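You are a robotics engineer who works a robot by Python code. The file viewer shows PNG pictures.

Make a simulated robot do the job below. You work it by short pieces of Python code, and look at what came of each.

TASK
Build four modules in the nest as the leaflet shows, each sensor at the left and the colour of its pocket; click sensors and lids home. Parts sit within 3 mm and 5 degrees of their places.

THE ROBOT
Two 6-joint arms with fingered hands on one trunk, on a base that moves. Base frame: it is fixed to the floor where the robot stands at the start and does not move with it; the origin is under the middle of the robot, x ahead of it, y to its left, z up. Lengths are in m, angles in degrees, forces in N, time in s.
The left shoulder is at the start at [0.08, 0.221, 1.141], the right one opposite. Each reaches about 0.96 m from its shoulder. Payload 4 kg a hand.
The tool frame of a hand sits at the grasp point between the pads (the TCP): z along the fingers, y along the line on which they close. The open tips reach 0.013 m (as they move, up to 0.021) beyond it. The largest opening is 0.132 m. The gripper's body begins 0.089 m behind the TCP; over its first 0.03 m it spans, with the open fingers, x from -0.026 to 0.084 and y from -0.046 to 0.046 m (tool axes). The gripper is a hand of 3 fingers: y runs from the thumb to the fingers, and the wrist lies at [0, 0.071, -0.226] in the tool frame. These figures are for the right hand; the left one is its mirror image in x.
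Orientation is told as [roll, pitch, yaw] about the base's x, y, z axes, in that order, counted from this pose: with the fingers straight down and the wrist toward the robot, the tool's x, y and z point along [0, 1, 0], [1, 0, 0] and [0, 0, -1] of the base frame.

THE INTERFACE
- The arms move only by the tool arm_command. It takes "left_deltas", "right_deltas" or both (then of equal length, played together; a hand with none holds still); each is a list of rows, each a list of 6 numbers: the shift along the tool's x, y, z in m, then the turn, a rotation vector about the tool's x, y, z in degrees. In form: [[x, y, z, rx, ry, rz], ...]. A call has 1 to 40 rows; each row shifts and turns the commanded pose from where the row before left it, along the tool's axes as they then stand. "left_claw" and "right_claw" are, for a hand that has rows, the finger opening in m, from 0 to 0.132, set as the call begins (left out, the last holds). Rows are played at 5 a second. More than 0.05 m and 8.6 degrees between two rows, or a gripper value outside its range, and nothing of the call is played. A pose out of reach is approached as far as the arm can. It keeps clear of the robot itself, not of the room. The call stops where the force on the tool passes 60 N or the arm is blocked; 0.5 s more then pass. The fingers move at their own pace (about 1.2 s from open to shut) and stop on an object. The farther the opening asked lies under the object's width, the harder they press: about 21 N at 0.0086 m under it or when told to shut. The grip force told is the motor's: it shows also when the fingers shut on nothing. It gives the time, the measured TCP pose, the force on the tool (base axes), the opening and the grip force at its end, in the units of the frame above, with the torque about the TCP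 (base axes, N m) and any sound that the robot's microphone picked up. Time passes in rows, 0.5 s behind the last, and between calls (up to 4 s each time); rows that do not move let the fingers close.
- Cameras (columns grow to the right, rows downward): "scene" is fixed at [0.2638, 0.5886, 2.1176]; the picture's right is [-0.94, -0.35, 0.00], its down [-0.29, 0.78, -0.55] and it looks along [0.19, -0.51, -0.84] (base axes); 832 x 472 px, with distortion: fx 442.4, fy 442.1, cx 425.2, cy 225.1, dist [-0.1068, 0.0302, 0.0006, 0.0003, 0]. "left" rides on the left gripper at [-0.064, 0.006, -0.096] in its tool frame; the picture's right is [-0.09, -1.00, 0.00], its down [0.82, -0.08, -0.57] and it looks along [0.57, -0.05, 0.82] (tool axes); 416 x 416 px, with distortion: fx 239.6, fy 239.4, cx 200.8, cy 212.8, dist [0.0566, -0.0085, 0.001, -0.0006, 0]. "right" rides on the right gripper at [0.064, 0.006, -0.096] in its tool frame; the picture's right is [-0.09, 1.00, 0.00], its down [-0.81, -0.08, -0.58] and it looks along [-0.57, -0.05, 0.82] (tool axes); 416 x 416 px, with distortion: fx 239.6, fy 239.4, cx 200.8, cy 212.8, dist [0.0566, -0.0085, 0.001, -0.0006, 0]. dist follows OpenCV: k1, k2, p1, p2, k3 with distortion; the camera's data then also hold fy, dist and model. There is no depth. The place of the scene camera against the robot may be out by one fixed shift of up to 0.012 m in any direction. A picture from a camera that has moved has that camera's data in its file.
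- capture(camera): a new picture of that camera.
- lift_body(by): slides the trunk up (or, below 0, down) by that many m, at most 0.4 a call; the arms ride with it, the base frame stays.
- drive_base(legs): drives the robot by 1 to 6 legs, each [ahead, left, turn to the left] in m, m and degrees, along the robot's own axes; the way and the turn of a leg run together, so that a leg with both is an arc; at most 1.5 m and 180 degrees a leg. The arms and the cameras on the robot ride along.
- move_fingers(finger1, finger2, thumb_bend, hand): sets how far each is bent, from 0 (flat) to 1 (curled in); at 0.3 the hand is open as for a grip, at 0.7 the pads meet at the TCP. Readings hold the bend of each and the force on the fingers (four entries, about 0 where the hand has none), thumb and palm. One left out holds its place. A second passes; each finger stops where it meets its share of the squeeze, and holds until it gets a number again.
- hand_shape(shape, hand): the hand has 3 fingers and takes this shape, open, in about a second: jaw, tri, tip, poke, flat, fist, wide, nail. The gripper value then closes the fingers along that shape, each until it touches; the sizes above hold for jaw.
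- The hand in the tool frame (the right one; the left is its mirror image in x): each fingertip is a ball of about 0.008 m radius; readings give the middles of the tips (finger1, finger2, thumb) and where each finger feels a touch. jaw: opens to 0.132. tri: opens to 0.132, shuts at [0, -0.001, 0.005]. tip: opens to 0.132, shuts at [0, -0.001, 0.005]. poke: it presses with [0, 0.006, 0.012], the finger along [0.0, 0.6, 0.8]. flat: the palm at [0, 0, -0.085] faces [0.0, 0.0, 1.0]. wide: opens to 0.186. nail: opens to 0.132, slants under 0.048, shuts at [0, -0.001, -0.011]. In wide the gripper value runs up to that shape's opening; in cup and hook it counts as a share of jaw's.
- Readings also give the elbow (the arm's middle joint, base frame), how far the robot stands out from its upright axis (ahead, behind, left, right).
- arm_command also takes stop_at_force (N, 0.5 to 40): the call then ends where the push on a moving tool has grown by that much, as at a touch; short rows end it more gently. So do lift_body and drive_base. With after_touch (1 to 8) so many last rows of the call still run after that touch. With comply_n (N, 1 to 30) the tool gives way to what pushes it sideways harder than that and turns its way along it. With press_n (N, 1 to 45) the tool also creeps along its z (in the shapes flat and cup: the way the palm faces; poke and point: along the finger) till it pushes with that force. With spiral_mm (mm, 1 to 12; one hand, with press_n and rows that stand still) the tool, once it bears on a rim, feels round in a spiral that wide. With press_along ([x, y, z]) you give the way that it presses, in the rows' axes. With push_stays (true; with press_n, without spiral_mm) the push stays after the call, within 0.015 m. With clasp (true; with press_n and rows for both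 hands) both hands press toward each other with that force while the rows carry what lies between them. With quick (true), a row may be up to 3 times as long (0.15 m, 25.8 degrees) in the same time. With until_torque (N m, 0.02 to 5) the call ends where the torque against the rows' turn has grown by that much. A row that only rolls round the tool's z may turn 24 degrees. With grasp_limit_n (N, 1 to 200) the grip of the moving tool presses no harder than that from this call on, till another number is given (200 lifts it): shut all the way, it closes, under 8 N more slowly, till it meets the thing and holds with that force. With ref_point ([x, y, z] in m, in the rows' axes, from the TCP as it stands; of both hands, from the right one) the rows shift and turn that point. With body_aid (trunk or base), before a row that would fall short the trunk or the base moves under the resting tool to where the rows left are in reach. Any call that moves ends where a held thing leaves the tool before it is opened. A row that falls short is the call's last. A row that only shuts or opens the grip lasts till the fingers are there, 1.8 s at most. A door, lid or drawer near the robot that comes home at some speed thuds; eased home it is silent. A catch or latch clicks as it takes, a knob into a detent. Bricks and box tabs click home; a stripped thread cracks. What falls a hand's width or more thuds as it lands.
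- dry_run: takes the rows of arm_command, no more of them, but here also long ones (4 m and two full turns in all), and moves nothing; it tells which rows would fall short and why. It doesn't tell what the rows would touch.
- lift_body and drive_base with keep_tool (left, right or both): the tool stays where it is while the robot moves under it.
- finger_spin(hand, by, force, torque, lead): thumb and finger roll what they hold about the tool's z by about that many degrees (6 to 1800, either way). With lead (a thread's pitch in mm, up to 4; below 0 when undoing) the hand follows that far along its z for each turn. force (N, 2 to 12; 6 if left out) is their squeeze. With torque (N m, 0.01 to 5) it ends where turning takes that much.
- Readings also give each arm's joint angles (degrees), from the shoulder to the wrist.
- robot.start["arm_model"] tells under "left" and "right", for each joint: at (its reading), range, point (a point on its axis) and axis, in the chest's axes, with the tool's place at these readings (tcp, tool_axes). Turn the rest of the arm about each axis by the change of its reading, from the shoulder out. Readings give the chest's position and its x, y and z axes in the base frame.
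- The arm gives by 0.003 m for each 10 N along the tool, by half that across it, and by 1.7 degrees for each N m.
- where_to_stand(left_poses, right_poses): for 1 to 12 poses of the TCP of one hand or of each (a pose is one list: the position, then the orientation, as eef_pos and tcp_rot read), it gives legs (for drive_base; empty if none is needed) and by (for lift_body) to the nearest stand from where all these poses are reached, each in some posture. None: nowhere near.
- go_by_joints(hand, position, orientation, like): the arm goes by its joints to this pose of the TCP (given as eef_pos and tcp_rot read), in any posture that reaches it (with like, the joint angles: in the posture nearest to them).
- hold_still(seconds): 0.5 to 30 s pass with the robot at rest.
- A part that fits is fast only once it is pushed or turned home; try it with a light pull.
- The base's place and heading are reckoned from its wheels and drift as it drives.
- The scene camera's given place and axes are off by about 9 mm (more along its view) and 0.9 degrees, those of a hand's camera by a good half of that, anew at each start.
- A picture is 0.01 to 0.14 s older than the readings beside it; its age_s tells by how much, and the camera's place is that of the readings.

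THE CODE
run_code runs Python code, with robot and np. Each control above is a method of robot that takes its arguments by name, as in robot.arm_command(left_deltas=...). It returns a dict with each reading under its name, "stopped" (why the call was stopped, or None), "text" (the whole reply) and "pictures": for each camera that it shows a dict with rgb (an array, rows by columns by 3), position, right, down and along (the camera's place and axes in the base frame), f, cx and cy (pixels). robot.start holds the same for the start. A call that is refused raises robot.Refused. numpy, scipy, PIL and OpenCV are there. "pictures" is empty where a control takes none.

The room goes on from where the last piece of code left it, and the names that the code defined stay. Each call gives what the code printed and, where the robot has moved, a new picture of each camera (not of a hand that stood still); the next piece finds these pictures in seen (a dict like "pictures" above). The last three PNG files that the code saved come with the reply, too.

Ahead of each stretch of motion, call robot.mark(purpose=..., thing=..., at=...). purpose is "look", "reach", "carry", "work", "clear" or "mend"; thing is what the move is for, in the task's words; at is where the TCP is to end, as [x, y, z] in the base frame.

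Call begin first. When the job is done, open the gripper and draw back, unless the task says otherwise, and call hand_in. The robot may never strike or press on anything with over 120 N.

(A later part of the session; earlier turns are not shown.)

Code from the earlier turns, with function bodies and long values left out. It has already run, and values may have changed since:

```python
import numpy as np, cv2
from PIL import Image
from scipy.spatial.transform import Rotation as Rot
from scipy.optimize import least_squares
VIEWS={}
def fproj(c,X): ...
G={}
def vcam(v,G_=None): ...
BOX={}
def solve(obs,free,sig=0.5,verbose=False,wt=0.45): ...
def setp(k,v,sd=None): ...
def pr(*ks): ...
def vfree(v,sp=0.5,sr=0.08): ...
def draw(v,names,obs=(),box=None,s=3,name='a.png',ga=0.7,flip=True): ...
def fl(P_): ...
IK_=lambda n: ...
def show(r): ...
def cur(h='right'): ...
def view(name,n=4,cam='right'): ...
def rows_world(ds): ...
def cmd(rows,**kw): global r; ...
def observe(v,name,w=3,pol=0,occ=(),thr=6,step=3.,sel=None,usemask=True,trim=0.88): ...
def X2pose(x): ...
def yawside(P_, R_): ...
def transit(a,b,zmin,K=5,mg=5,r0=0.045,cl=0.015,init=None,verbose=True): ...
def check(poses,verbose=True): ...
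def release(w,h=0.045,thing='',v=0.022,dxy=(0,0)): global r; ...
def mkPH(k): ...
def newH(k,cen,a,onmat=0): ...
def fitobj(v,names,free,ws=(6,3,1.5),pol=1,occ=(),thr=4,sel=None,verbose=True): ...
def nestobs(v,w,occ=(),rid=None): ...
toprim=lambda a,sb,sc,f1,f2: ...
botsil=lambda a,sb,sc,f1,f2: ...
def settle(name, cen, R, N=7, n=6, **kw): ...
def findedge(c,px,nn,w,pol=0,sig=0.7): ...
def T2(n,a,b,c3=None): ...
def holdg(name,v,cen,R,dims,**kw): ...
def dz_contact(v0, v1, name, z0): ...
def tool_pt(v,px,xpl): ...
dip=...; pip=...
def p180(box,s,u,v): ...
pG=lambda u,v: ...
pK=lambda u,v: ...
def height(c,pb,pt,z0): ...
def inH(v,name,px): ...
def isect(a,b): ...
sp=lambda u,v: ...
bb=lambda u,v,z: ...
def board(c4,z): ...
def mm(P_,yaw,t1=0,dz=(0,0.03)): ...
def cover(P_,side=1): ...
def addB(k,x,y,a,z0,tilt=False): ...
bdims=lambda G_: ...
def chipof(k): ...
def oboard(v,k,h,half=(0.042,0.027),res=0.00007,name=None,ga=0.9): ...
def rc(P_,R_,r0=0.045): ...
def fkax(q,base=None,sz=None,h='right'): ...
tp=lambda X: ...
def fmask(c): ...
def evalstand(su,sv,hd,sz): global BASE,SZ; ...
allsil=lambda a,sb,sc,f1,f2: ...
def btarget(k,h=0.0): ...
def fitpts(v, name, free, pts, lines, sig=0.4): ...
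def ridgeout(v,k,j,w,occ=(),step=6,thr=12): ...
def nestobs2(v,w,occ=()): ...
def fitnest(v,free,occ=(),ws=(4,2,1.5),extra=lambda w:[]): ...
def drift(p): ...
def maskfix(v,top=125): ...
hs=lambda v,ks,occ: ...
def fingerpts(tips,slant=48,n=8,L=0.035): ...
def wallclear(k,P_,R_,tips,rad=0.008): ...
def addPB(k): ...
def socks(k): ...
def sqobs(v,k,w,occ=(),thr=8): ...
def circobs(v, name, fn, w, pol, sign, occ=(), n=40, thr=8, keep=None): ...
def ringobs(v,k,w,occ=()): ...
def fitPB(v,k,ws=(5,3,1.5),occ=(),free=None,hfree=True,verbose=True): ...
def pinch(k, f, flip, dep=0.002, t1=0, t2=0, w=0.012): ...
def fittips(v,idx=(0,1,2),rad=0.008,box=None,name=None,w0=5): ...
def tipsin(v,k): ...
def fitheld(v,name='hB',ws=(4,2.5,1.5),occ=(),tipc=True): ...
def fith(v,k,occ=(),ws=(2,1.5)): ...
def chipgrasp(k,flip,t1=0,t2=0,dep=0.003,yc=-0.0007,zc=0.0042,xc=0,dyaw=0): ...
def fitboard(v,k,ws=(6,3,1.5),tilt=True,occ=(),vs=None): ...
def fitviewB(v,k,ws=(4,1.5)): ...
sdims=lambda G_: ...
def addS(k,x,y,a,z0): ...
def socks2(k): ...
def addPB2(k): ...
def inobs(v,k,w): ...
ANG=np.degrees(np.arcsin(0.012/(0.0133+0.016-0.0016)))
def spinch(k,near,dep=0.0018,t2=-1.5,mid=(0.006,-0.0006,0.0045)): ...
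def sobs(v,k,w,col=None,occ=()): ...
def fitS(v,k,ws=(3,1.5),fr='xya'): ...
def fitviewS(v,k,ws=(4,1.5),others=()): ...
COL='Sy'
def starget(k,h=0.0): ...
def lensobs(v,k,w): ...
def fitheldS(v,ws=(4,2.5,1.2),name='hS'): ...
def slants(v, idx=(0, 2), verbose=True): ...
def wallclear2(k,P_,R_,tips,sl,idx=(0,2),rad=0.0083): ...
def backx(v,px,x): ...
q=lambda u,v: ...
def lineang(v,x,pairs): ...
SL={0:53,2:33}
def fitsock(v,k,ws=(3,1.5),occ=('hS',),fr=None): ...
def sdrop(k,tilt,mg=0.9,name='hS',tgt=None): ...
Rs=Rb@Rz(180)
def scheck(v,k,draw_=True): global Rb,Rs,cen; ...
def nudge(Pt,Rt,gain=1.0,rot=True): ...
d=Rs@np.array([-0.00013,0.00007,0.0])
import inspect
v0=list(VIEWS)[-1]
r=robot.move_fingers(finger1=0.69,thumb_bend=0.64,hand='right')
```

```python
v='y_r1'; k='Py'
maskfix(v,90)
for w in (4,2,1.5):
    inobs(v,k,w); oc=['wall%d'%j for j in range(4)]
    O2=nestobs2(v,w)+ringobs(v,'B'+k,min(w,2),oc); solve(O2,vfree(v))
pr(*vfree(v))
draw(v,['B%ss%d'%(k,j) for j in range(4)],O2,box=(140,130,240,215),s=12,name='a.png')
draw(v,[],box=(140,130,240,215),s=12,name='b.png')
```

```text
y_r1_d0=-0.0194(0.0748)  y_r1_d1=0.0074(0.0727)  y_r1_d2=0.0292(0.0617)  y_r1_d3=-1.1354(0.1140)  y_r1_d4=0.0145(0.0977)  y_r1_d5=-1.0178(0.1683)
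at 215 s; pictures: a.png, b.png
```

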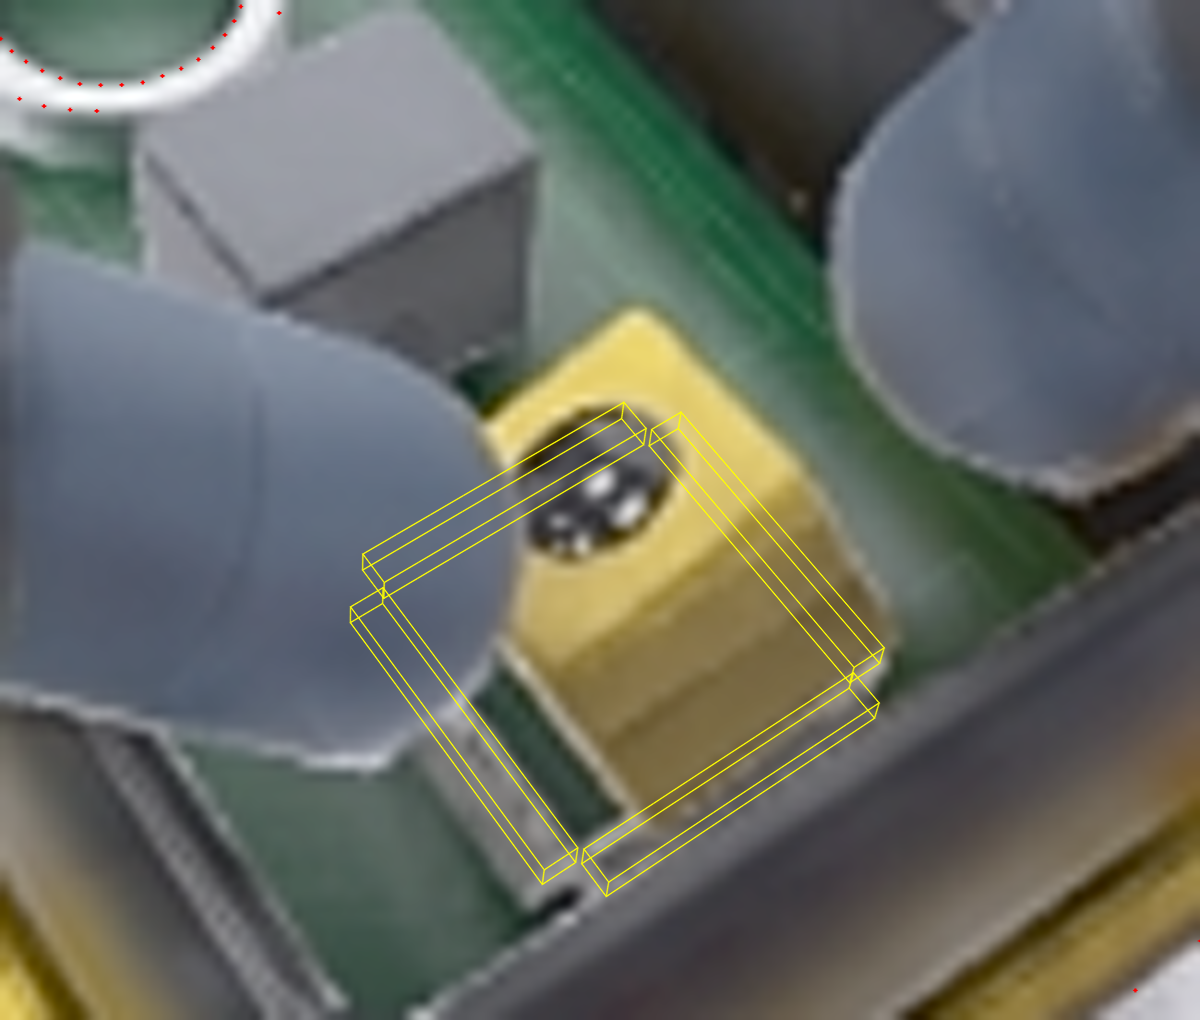

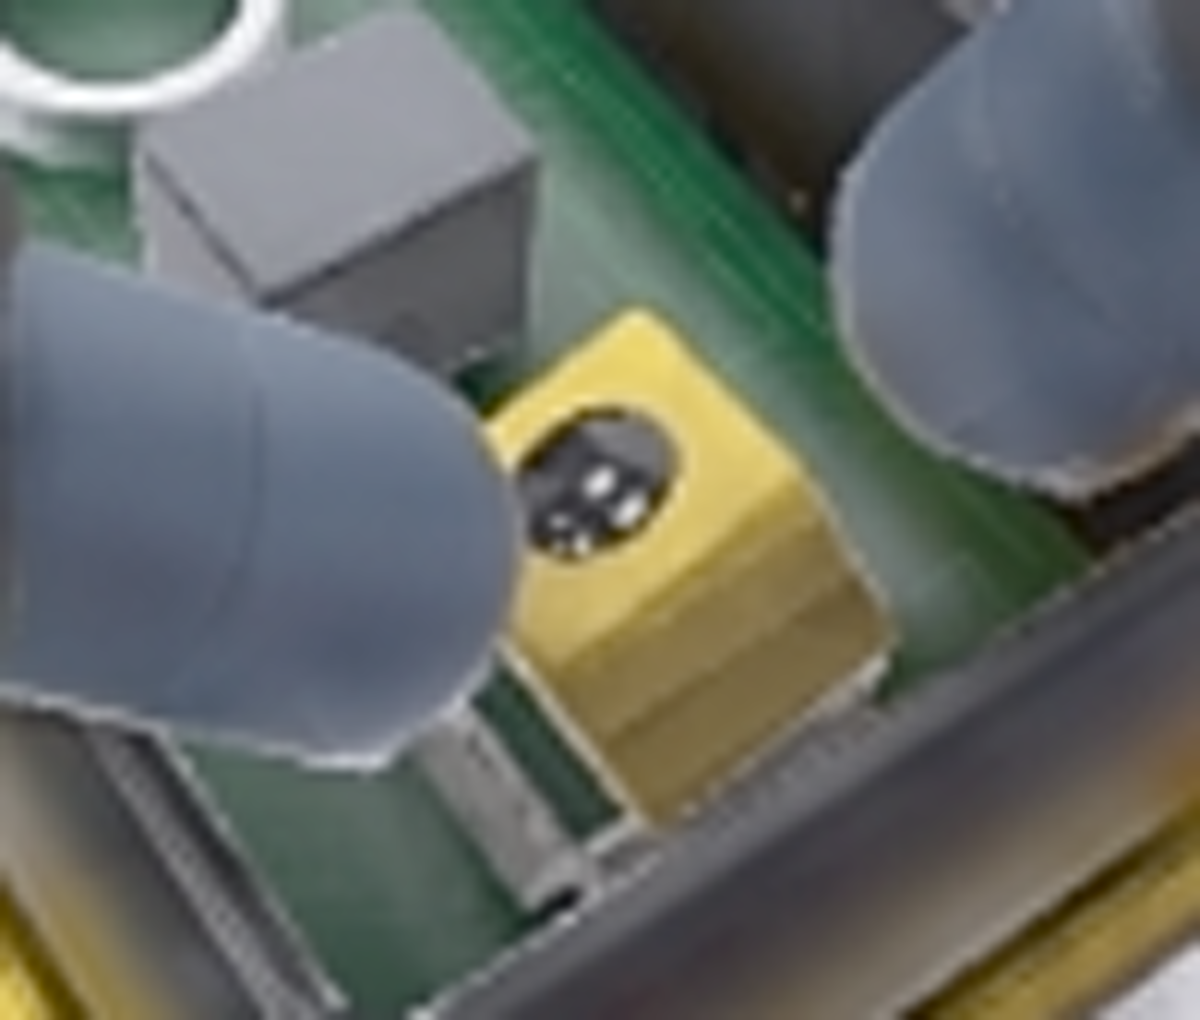

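```python
def unflip(pts,box,s):
    x0,y0,x1,y1=box; p=np.array(pts,float); return np.stack([x1-0.5-(p[:,0]+0.5)/s,y1-0.5-(p[:,1]+0.5)/s],1)
def addF(name,k,tgt,dims,t=(0,0,0),rv=(0,0,0)):
    for i in range(3): setp('%s_t%d'%(name,i),t[i],5); setp('%s_r%d'%(name,i),rv[i],20)
    def f(G_,c):
        cen,Rb=tgt(k); h,rb=dims(G_)
        return cen+Rb@np.array([G_['%s_t%d'%(name,i)] for i in range(3)])*1e-3, Rb@Rot.from_rotvec(np.radians([G_['%s_r%d'%(name,i)] for i in range(3)])).as_matrix(),h,rb
    BOX[name]=f
addF('fS','Py',starget,sdims)
c=vcam(v); cen,Rb=starget('Py'); print('cam in socket frame',np.round(Rb.T@(c['position']-cen)*1e3,1))
px=unflip([(638,300),(805,470),(543,677),(900,640),(650,838),(595,482)],(140,130,240,215),12)
a_=G['cs']/2;h_=G['ch']/2
M=np.array([(-a_,a_,h_),(a_,a_,h_),(a_,-a_,h_),(a_,a_,-h_),(a_,-a_,-h_),(0,0,h_+G['lz'])])
def ff(x): return (fproj(c,cen+Rb@x[:3]*1e-3+M@(Rb@Rot.from_rotvec(np.radians(x[3:])).as_matrix()).T)-px).ravel()
s_=least_squares(ff,np.r_[0,0,5,0,0,0.]); print(np.round(s_.x,1),np.round(s_.fun,2))
addF('fS','Py',starget,sdims,s_.x[:3],s_.x[3:])
for w in (2,1.2):
    O=[sobs(v,'fS',w,COL),lensobs(v,'fS',w),observe(v,'fS',w,0,sel=lambda a,sb,sc,f1,f2:f1 and f2,trim=.7,thr=2,step=1.5)]; solve(O,IK_('fS'),verbose=True)
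pr(*IK_('fS'))
b=BOX['fS'](G,c)
for sx in(-1,1):
    for sy in(-1,1): print(sx,sy,'bottom',np.round((Rb.T@(b[0]+b[1]@np.array([sx*a_,sy*a_,-h_])-cen)+[0,0,h_])*1e3,1),'top',np.round((Rb.T@(b[0]+b[1]@np.array([sx*a_,sy*a_,h_])-cen)+[0,0,h_])*1e3,1))
print('tips',np.round(((c['Pt']+np.array(r['right_fingertips'])@c['Rt'].T-cen)@Rb+[0,0,h_])*1e3,1))
draw(v,['fS'],O,box=(140,130,240,215),s=12,name='a.png')
```

```text
cam in socket frame [ 46.3 -45.7 113.7]
[  0.7   0.2   4.5  17.6 -18.4  -3.4] [ 0.07  0.05 -0.06 -0.19 -0.02  0.02  0.15 -0.25 -0.34  0.08  0.2   0.29]
y_r1 fS:59/0.23 lens:19/0.32 fS:28/0.40
y_r1 fS:58/0.21 lens:18/0.32 fS:17/0.14
fS_t0=1.2199(0.4387)  fS_t1=-0.2818(0.5528)  fS_t2=5.5779(1.0453)  fS_r0=18.6609(2.6562)  fS_r1=-20.5968(1.0763)  fS_r2=-4.6381(1.9427)
-1 -1 bottom [-2.9 -3.8  1.9] top [-7.4 -7.6 13.2]
-1 1 bottom [-2.6  8.8  6.3] top [-7.2  5.  17.5]
1 -1 bottom [ 9.6 -5.6  6.3] top [ 5.  -9.4 17.6]
1 1 bottom [ 9.9  7.  10.7] top [ 5.3  3.2 22. ]
tips [[ -1.4 -16.   23.5]
 [-54.6 -60.3  20.7]
 [  3.5  15.9  23.6]]
at 215 s; pictures: a.png
```

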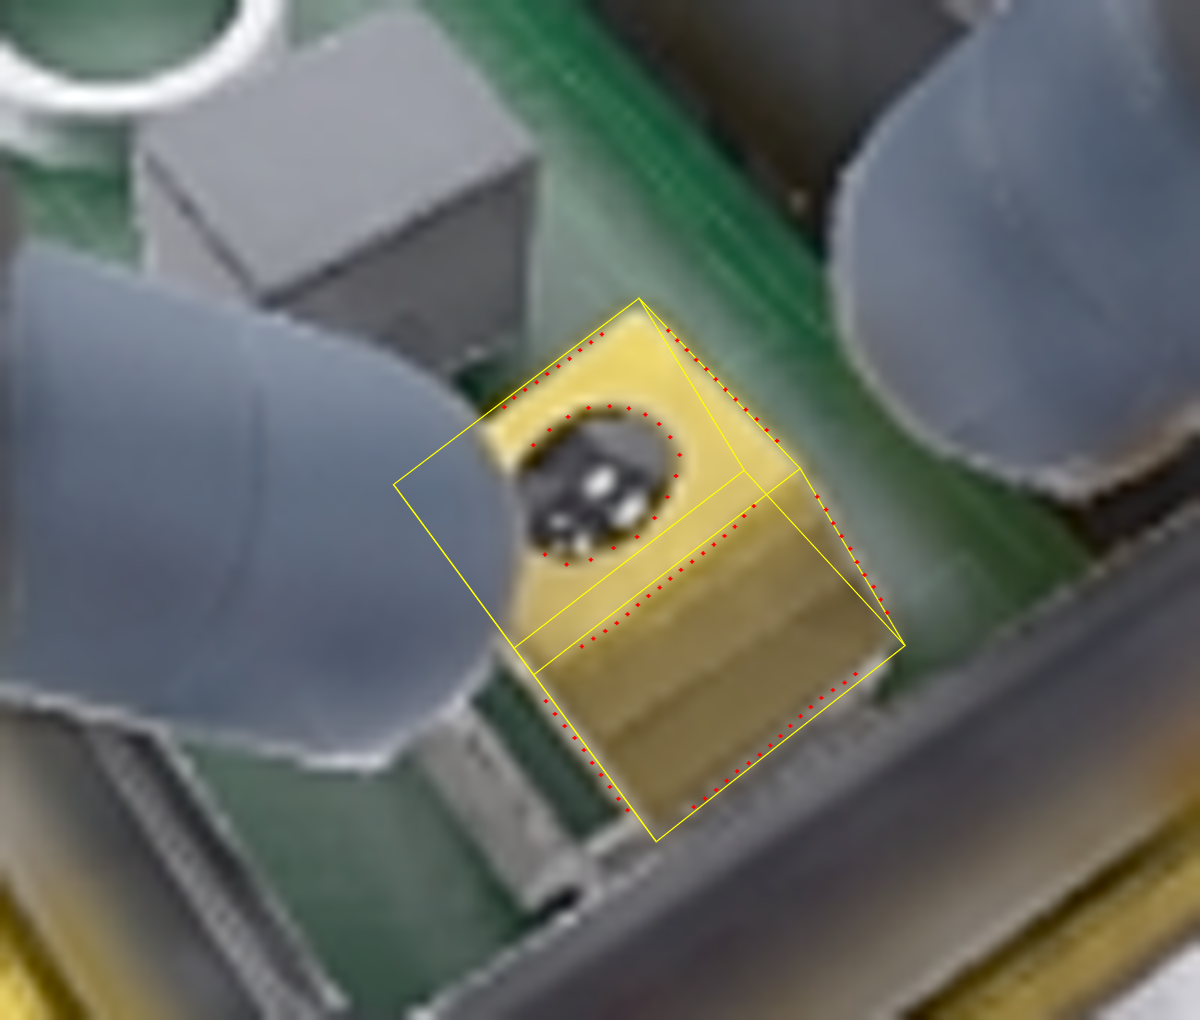

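```python
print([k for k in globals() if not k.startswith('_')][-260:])
seenb=set()
for k_,V in VIEWS.items():
    if 'tips' in V:
        t=tuple(np.round(np.array(V['tips']).ravel()*1e3).astype(int))
        if t not in seenb: seenb.add(t); print(k_,np.round(np.array(V['tips'])*1e3,1).tolist())
print(VIEWS['y_r1'].keys())
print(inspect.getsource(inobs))
print({k:round(G[k],4) for k in G if len(k)<=3 and k[0] in 'sqbcrl'})
```

```text
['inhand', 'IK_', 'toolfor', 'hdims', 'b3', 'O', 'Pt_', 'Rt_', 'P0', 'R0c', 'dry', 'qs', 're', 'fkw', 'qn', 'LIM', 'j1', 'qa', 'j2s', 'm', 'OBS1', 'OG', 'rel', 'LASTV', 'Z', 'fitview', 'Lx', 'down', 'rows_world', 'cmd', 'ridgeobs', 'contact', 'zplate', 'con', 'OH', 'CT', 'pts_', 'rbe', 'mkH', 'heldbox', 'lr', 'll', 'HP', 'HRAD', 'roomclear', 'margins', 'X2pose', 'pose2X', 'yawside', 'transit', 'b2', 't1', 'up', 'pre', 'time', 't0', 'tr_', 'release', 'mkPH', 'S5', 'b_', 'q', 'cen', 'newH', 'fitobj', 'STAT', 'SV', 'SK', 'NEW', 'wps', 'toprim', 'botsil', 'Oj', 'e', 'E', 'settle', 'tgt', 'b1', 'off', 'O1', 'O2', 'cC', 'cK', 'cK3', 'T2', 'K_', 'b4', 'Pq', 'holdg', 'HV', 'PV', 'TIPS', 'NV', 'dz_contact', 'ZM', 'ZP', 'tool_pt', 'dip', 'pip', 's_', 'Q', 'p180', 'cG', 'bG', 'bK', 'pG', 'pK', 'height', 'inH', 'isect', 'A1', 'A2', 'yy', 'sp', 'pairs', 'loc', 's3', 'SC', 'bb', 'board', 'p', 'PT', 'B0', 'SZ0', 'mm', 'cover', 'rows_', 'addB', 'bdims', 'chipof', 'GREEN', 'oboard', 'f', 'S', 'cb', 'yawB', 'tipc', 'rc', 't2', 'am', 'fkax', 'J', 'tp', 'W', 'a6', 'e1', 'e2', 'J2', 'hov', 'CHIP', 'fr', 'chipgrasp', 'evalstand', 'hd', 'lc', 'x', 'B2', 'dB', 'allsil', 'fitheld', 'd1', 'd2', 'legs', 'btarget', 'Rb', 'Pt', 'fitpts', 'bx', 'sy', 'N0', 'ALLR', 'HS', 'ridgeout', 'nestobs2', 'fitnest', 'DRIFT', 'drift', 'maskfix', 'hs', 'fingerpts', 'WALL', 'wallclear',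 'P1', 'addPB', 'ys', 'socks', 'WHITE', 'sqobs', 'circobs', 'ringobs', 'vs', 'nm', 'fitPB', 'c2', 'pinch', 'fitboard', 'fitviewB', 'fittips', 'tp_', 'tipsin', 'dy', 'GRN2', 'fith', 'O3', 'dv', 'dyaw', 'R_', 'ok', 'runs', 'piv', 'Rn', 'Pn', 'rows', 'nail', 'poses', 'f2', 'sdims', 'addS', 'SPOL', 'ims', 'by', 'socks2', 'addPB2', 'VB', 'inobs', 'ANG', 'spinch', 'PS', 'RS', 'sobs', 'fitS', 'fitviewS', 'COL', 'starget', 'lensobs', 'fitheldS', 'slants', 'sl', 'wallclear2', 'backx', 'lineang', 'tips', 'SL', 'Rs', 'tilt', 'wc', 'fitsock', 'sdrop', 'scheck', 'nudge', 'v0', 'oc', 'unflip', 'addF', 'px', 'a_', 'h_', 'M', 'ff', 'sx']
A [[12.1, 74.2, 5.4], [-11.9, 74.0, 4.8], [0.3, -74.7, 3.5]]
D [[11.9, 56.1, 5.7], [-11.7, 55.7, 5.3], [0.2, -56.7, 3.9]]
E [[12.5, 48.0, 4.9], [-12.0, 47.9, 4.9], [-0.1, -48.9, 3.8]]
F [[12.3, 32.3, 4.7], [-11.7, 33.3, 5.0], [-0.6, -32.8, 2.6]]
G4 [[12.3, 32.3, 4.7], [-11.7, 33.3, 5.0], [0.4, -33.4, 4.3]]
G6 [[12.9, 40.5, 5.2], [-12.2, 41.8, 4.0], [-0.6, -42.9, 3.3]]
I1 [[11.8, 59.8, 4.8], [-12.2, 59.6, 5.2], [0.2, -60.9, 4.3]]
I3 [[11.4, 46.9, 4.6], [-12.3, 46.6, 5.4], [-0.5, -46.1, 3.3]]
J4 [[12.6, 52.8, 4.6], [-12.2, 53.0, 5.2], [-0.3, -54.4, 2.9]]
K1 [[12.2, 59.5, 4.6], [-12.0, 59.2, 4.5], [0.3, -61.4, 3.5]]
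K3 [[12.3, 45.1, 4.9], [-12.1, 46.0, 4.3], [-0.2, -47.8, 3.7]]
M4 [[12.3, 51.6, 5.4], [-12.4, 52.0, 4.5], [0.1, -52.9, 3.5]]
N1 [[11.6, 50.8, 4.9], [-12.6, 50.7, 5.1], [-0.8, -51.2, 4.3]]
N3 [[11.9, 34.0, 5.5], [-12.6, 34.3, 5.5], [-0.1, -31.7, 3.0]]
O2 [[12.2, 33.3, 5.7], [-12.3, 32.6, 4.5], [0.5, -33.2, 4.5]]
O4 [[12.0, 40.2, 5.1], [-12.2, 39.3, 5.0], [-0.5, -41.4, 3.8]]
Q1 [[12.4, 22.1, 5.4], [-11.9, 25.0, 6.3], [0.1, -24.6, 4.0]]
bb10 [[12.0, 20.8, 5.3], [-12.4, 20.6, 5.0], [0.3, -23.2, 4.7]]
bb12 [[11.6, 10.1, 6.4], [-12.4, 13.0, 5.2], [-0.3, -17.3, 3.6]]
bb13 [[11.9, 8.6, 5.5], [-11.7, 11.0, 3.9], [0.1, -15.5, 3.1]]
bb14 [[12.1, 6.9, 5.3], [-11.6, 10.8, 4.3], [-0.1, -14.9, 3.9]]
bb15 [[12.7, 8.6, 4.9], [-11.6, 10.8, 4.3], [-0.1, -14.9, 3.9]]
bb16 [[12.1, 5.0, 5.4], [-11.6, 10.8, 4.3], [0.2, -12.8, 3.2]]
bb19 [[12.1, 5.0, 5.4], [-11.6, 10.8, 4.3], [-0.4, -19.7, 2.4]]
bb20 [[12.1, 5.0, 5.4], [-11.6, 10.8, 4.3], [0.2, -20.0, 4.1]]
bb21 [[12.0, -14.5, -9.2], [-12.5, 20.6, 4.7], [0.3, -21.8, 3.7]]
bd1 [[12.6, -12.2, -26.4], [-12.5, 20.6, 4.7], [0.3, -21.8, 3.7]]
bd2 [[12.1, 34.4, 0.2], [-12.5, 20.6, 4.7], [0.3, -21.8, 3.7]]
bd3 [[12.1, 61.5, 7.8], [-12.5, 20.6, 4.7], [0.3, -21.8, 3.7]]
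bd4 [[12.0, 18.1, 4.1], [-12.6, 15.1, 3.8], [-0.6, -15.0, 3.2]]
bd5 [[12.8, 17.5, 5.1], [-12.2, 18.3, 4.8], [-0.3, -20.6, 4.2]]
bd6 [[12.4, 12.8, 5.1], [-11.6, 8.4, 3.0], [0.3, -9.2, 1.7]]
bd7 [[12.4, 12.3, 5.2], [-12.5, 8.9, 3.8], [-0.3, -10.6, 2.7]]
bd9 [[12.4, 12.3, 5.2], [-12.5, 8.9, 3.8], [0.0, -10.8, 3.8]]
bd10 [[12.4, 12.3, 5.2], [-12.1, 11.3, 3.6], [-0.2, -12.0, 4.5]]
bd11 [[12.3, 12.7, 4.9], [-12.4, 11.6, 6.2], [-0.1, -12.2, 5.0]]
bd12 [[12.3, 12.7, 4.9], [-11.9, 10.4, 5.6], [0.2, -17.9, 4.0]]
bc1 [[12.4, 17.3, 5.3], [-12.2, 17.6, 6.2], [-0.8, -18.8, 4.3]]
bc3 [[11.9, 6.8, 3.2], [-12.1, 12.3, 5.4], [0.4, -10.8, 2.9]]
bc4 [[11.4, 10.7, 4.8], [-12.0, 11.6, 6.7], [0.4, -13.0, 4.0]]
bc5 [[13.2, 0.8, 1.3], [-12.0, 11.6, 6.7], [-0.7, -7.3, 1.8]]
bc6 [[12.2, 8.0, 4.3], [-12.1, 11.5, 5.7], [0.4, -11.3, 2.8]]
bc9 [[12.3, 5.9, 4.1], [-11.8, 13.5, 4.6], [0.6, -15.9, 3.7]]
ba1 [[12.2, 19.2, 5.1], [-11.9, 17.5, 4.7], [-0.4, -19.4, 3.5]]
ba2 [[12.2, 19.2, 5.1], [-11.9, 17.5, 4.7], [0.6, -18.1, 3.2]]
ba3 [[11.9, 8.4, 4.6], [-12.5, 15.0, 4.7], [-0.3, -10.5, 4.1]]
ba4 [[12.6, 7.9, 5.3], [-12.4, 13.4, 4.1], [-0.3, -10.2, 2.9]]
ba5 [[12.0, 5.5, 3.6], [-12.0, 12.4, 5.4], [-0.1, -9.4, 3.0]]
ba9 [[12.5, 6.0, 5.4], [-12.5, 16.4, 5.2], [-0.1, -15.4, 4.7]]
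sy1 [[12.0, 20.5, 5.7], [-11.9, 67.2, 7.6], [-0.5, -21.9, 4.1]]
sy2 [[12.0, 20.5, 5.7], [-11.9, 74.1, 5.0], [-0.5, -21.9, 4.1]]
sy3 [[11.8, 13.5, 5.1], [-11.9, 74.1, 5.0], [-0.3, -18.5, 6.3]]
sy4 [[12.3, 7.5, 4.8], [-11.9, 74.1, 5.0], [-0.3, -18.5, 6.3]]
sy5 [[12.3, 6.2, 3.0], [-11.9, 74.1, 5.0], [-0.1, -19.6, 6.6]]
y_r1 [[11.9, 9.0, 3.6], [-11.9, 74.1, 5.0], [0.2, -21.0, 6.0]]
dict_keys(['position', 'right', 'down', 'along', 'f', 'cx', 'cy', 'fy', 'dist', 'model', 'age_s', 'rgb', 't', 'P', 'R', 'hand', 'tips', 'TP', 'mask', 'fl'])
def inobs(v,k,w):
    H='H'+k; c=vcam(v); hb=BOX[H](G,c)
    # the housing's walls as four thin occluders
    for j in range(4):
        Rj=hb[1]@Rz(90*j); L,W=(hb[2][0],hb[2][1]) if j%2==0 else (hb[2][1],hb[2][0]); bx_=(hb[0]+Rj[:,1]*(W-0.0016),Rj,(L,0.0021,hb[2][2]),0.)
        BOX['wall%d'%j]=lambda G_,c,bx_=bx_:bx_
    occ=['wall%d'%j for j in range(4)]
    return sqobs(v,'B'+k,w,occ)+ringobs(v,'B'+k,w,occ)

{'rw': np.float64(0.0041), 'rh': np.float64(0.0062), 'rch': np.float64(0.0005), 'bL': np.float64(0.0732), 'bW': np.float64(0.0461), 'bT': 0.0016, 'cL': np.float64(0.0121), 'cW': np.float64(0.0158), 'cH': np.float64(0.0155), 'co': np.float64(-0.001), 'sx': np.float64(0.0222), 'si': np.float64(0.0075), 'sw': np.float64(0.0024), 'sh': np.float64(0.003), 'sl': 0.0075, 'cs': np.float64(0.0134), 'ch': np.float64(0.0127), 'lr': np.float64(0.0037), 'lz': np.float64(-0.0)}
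at 215 s; pictures: none, as the robot has not moved
```

```python
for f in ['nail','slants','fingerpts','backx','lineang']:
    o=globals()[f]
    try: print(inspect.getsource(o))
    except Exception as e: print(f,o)
print(ANG,SL, dip, pip)
print({k:round(float(G[k]),4) for k in G if k[0] in 'sqrc' and '_' not in k})
c=view('y_r2')
draw('y_r2',[],box=(60,90,330,290),s=5,name='a.png')
L=robot.capture(camera='left')['pictures']['left']
p=fproj(L,np.array([starget('Py')[0]]))[0]; print(p)
x,y=p.astype(int); Image.fromarray(cv2.resize(L['rgb'][max(y-40,0):y+40,max(x-50,0):x+50],None,fx=10,fy=10,interpolation=cv2.INTER_CUBIC)[::-1,::-1]).save('b.png')
```

```text
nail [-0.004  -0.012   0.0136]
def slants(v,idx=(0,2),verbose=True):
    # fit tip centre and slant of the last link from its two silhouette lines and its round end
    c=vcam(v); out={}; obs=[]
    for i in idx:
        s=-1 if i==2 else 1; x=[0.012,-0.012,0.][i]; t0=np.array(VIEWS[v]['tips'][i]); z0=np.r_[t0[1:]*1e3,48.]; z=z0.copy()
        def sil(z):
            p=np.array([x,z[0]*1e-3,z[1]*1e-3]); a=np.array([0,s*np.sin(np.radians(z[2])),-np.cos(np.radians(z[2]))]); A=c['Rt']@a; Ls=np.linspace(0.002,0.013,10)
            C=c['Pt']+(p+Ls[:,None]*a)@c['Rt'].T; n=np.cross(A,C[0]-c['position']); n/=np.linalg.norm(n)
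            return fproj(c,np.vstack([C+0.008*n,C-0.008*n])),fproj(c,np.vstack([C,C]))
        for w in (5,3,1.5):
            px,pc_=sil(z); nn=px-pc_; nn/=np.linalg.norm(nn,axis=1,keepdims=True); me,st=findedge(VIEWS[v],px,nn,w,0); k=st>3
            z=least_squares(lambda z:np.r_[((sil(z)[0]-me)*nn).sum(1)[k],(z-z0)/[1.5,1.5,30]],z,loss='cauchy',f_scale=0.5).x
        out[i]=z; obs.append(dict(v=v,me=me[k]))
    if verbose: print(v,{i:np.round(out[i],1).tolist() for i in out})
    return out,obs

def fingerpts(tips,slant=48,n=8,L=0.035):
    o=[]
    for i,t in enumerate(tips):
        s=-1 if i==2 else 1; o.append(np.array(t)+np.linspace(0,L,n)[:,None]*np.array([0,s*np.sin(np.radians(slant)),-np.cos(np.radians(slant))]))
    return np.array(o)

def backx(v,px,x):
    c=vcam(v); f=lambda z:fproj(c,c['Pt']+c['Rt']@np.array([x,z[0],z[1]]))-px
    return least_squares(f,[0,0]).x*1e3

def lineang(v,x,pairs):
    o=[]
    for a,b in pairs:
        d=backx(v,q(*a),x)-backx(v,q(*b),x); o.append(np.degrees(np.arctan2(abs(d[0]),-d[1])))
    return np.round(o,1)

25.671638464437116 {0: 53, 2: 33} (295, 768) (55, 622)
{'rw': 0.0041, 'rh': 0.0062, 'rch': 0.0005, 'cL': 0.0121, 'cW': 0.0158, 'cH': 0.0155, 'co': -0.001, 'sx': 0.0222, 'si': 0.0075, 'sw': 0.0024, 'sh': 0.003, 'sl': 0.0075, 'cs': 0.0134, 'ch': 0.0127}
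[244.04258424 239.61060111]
at 215 s; pictures: a.png, b.png
```

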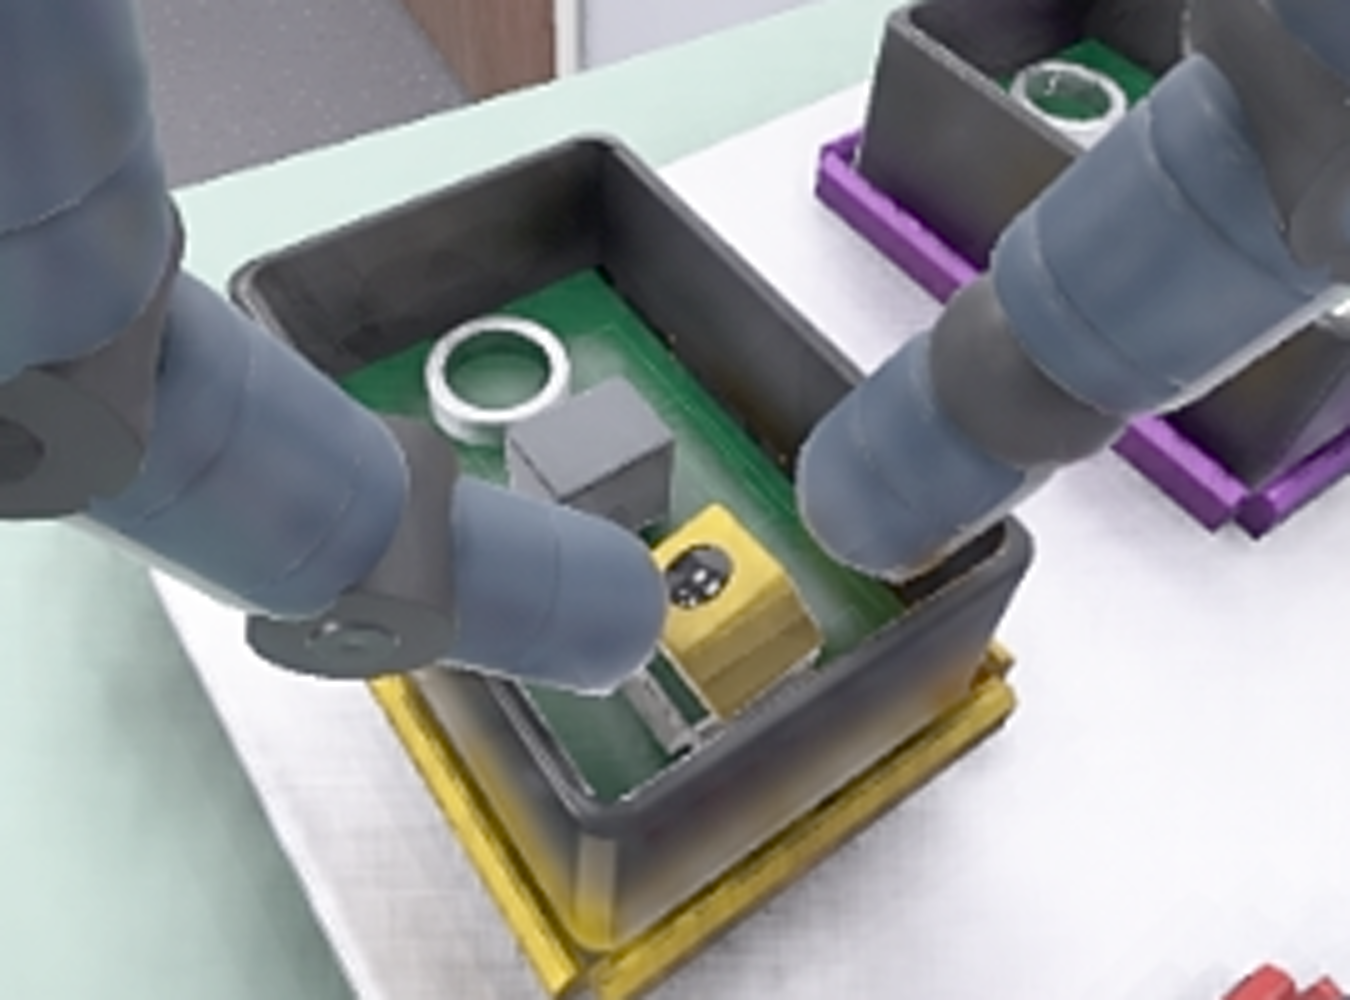

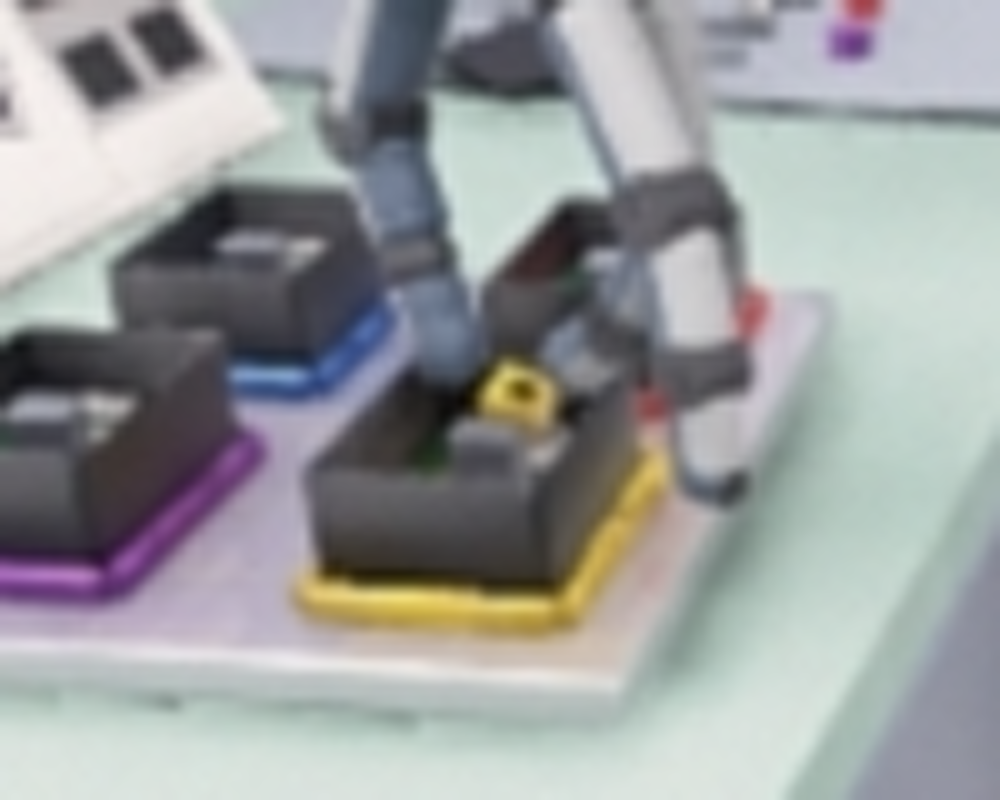

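```python
def tip_in(v,k,tgt=None,tips=None):
    c=vcam(v); cen,Rb=(tgt or starget)(k); tp=np.array(VIEWS[v]['tips'] if tips is None else tips)
    return np.round(((c['Pt']+tp@c['Rt'].T-cen)@Rb+[0,0,G['ch']/2])*1e3,1)
o_,_=slants('y_r1')
c=vcam('y_r1'); cen,Rb=starget('Py')
th=np.array([0,o_[2][0]*1e-3,o_[2][1]*1e-3]); now=tip_in('y_r1','Py',tips=[th])[0]; print('thumb now',now)
d=Rb@(np.array([7.1,6.3,32.0])-now)*1e-3; print(np.round(d*1e3,1))
P0,R0c=cur(); robot.mark(purpose='mend',thing='yellow sensor leaning in its socket',at=fl(P0+d))
r=cmd(rows_world([np.array([0,0,d[2]*0.9]),np.array([d[0]*0.4,d[1]*0.4,d[2]*0.1]),np.array([d[0]*0.6,d[1]*0.6,0])]))
r=robot.move_fingers(finger1=0.78,hand='right'); show(r); print(r['right_bend'],r['right_fingertips'])
def locate(v,k,occ=()):
    c=view(v); maskfix(v,90)
    for w in (4,2,1.5):
        inobs(v,k,w); oc=['wall%d'%j for j in range(4)]+list(occ)
        O2=nestobs2(v,w)+ringobs(v,'B'+k,min(w,2),oc); solve(O2,vfree(v))
    print('view',np.round([G[q_] for q_ in vfree(v)[3:]],1),'tips',tip_in(v,k).tolist()); return O2
O2=locate('y_m1','Py',['fS'])
draw('y_m1',['fS'],O2,box=(90,70,300,250),s=6,name='a.png')
```

```text
y_r1 {0: [5.0, 5.2, 51.0], 2: [-24.7, 6.1, 24.2]}
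thumb now [ 5.2 19.3 23.7]
[-13.1   0.4   8.3]
t 216.1 stopped stopped in row 3 (right hand): the held thing left the tool; the commanded pose is now the measured one | P [0.6551, 0.056, 0.9234] rpy [-4.5, 2.9, 140.0] F [0.0, 0.4, 0.1] M [-0.01, -0.02, 0.03] open 0.0177 grip 0.0 ff [0.0, 0.1, 0.0, 0.0, 0.0, 0.0]
   > stopped in row 3 (right hand): the held thing left the tool; the commanded pose is now the measured one
t 217.4 stopped None | P [0.6546, 0.0562, 0.923] rpy [-4.5, 2.9, 140.0] F [1.0, 0.3, 0.5] M [-0.01, -0.02, -0.01] open 0.0064 grip 0.1 ff [0.1, 0.1, 0.1, 0.0, 0.0, 0.0]
[0.75, 0.3, 0.64] [[0.0122, -0.0016, -0.0012], [-0.0119, 0.0741, 0.005], [-0.0007, -0.0201, 0.0036]]
view [-0.5  0.2  0. ] tips [[4.4, -7.2, 35.2], [-54.6, -60.1, 27.0], [2.4, 15.6, 32.4]]
at 217 s; pictures: scene, right, a.png
```

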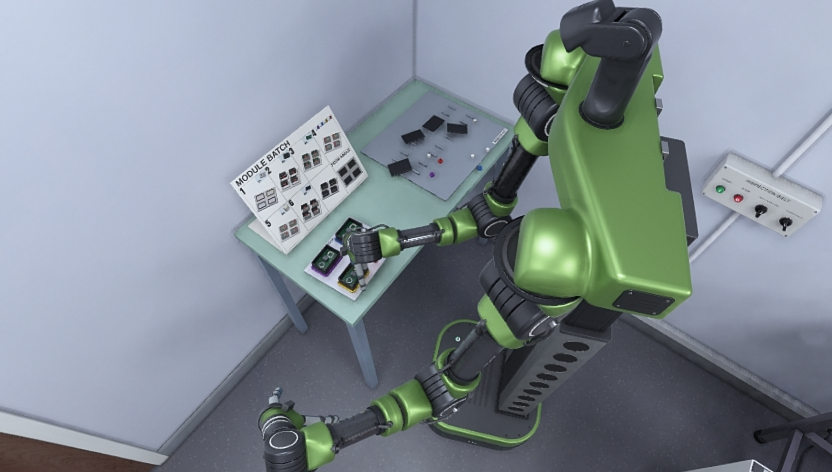

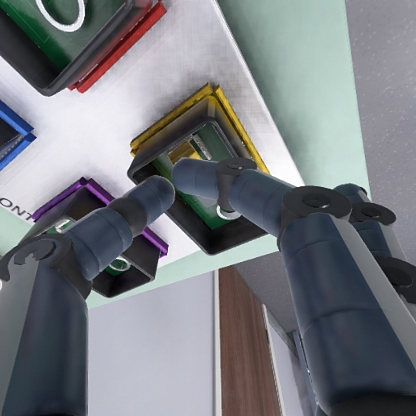

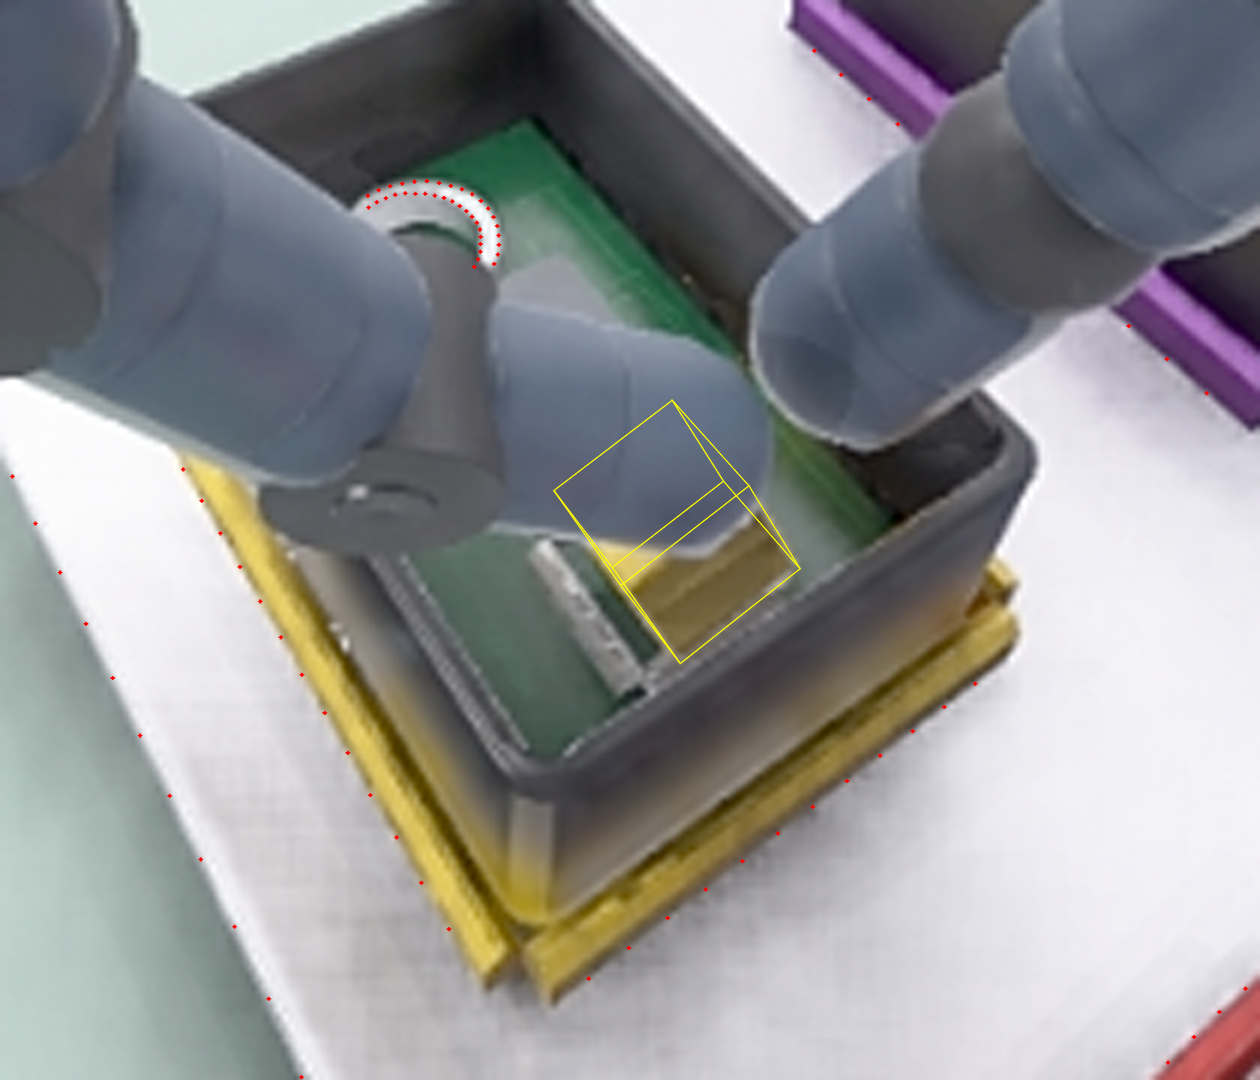

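```python
def ballsil(c,tp,rad=0.008,ang=np.linspace(0,2*np.pi,40)):
    C=c['Pt']+c['Rt']@np.array(tp); d=C-c['position']; L=np.linalg.norm(d); d/=L; e1=np.cross(d,c['down']); e1/=np.linalg.norm(e1); e2=np.cross(d,e1)
    rr=rad*np.sqrt(1-(rad/L)**2); return fproj(c,C-d*rad**2/L+rr*(np.cos(ang)[:,None]*e1+np.sin(ang)[:,None]*e2))
def drawt(v,names=(),obs=(),box=(90,70,300,250),s=6,name='a.png',tips=None):
    c=vcam(v); tp=tips if tips is not None else VIEWS[v]['tips']
    return draw(v,names,list(obs)+[dict(v=v,me=np.vstack([ballsil(c,t) for t in tp]))],box=box,s=s,name=name)
drawt('y_m1',box=(120,110,250,220),s=9); drawt('y_re',box=(120,110,250,220),s=9,name='b.png');
```

```text
at 217 s; pictures: a.png, b.png
```

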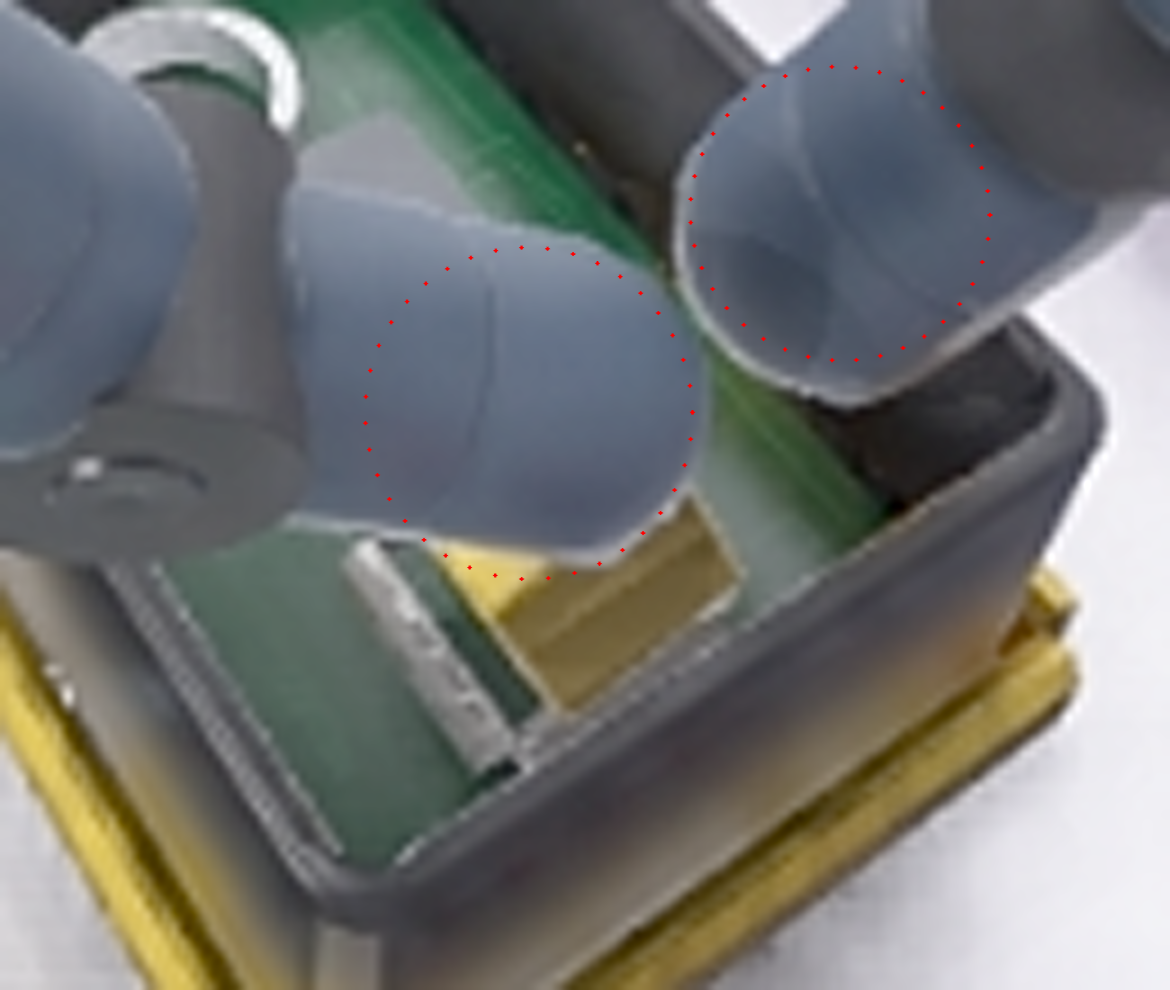

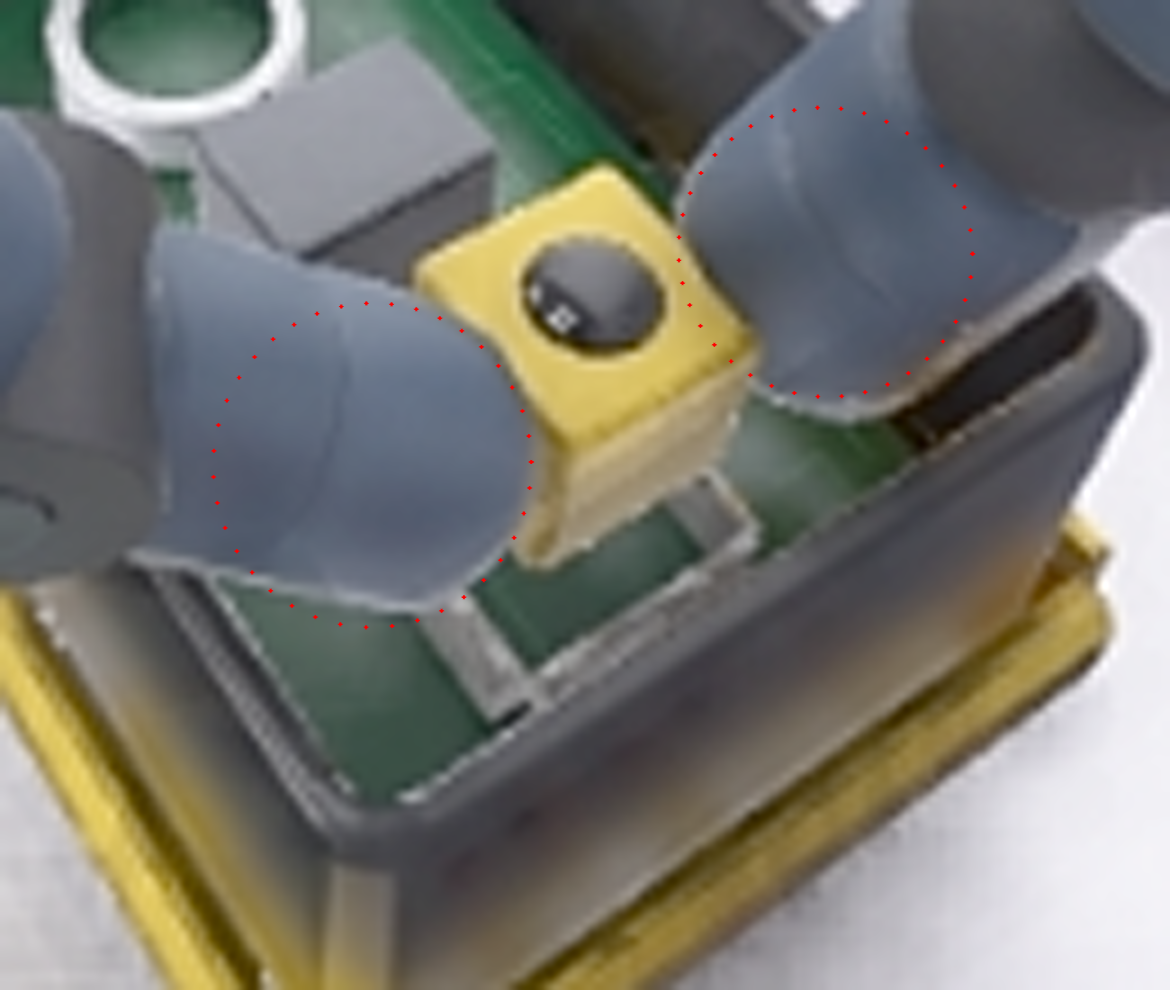

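```python
th=np.array([0,-0.0200,0.0052]); now=tip_in('y_m1','Py',tips=[th])[0]; print('thumb now',now)
d=Rb@(np.array([6.7,7.0,31.2])-now)*1e-3; print(np.round(d*1e3,1))
P0,R0c=cur(); robot.mark(purpose='mend',thing='yellow sensor leaning in its socket',at=fl(P0+d))
r=cmd(rows_world([d*0.5,d*0.5,d*0])); print(r['right_bend'],r['right_fingertips'])
O2=locate('y_m2','Py',['fS']); print(tip_in('y_m2','Py',tips=[th]))
drawt('y_m2',['fS'],O2);
```

```text
thumb now [ 2.9 15.3 30.7]
[-8.8 -2.3  0.5]
t 218.6 stopped None | P [0.6463, 0.0541, 0.9237] rpy [-4.5, 2.9, 140.0] F [-0.3, 0.3, -0.2] M [-0.05, -0.02, 0.01] open 0.0058 grip 0.0 ff [0.1, 0.0, 0.0, 0.0, 0.0, 0.1]
[0.77, 0.3, 0.64] [[0.0115, -0.0035, -0.0041], [-0.0119, 0.0741, 0.005], [-0.0007, -0.0201, 0.0036]]
view [-0.6 -0.3  0.1] tips [[8.4, -13.4, 38.5], [-51.1, -68.1, 27.3], [5.9, 7.6, 32.6]]
[[ 6.3  7.3 31. ]]
at 219 s; pictures: scene, right, a.png
```

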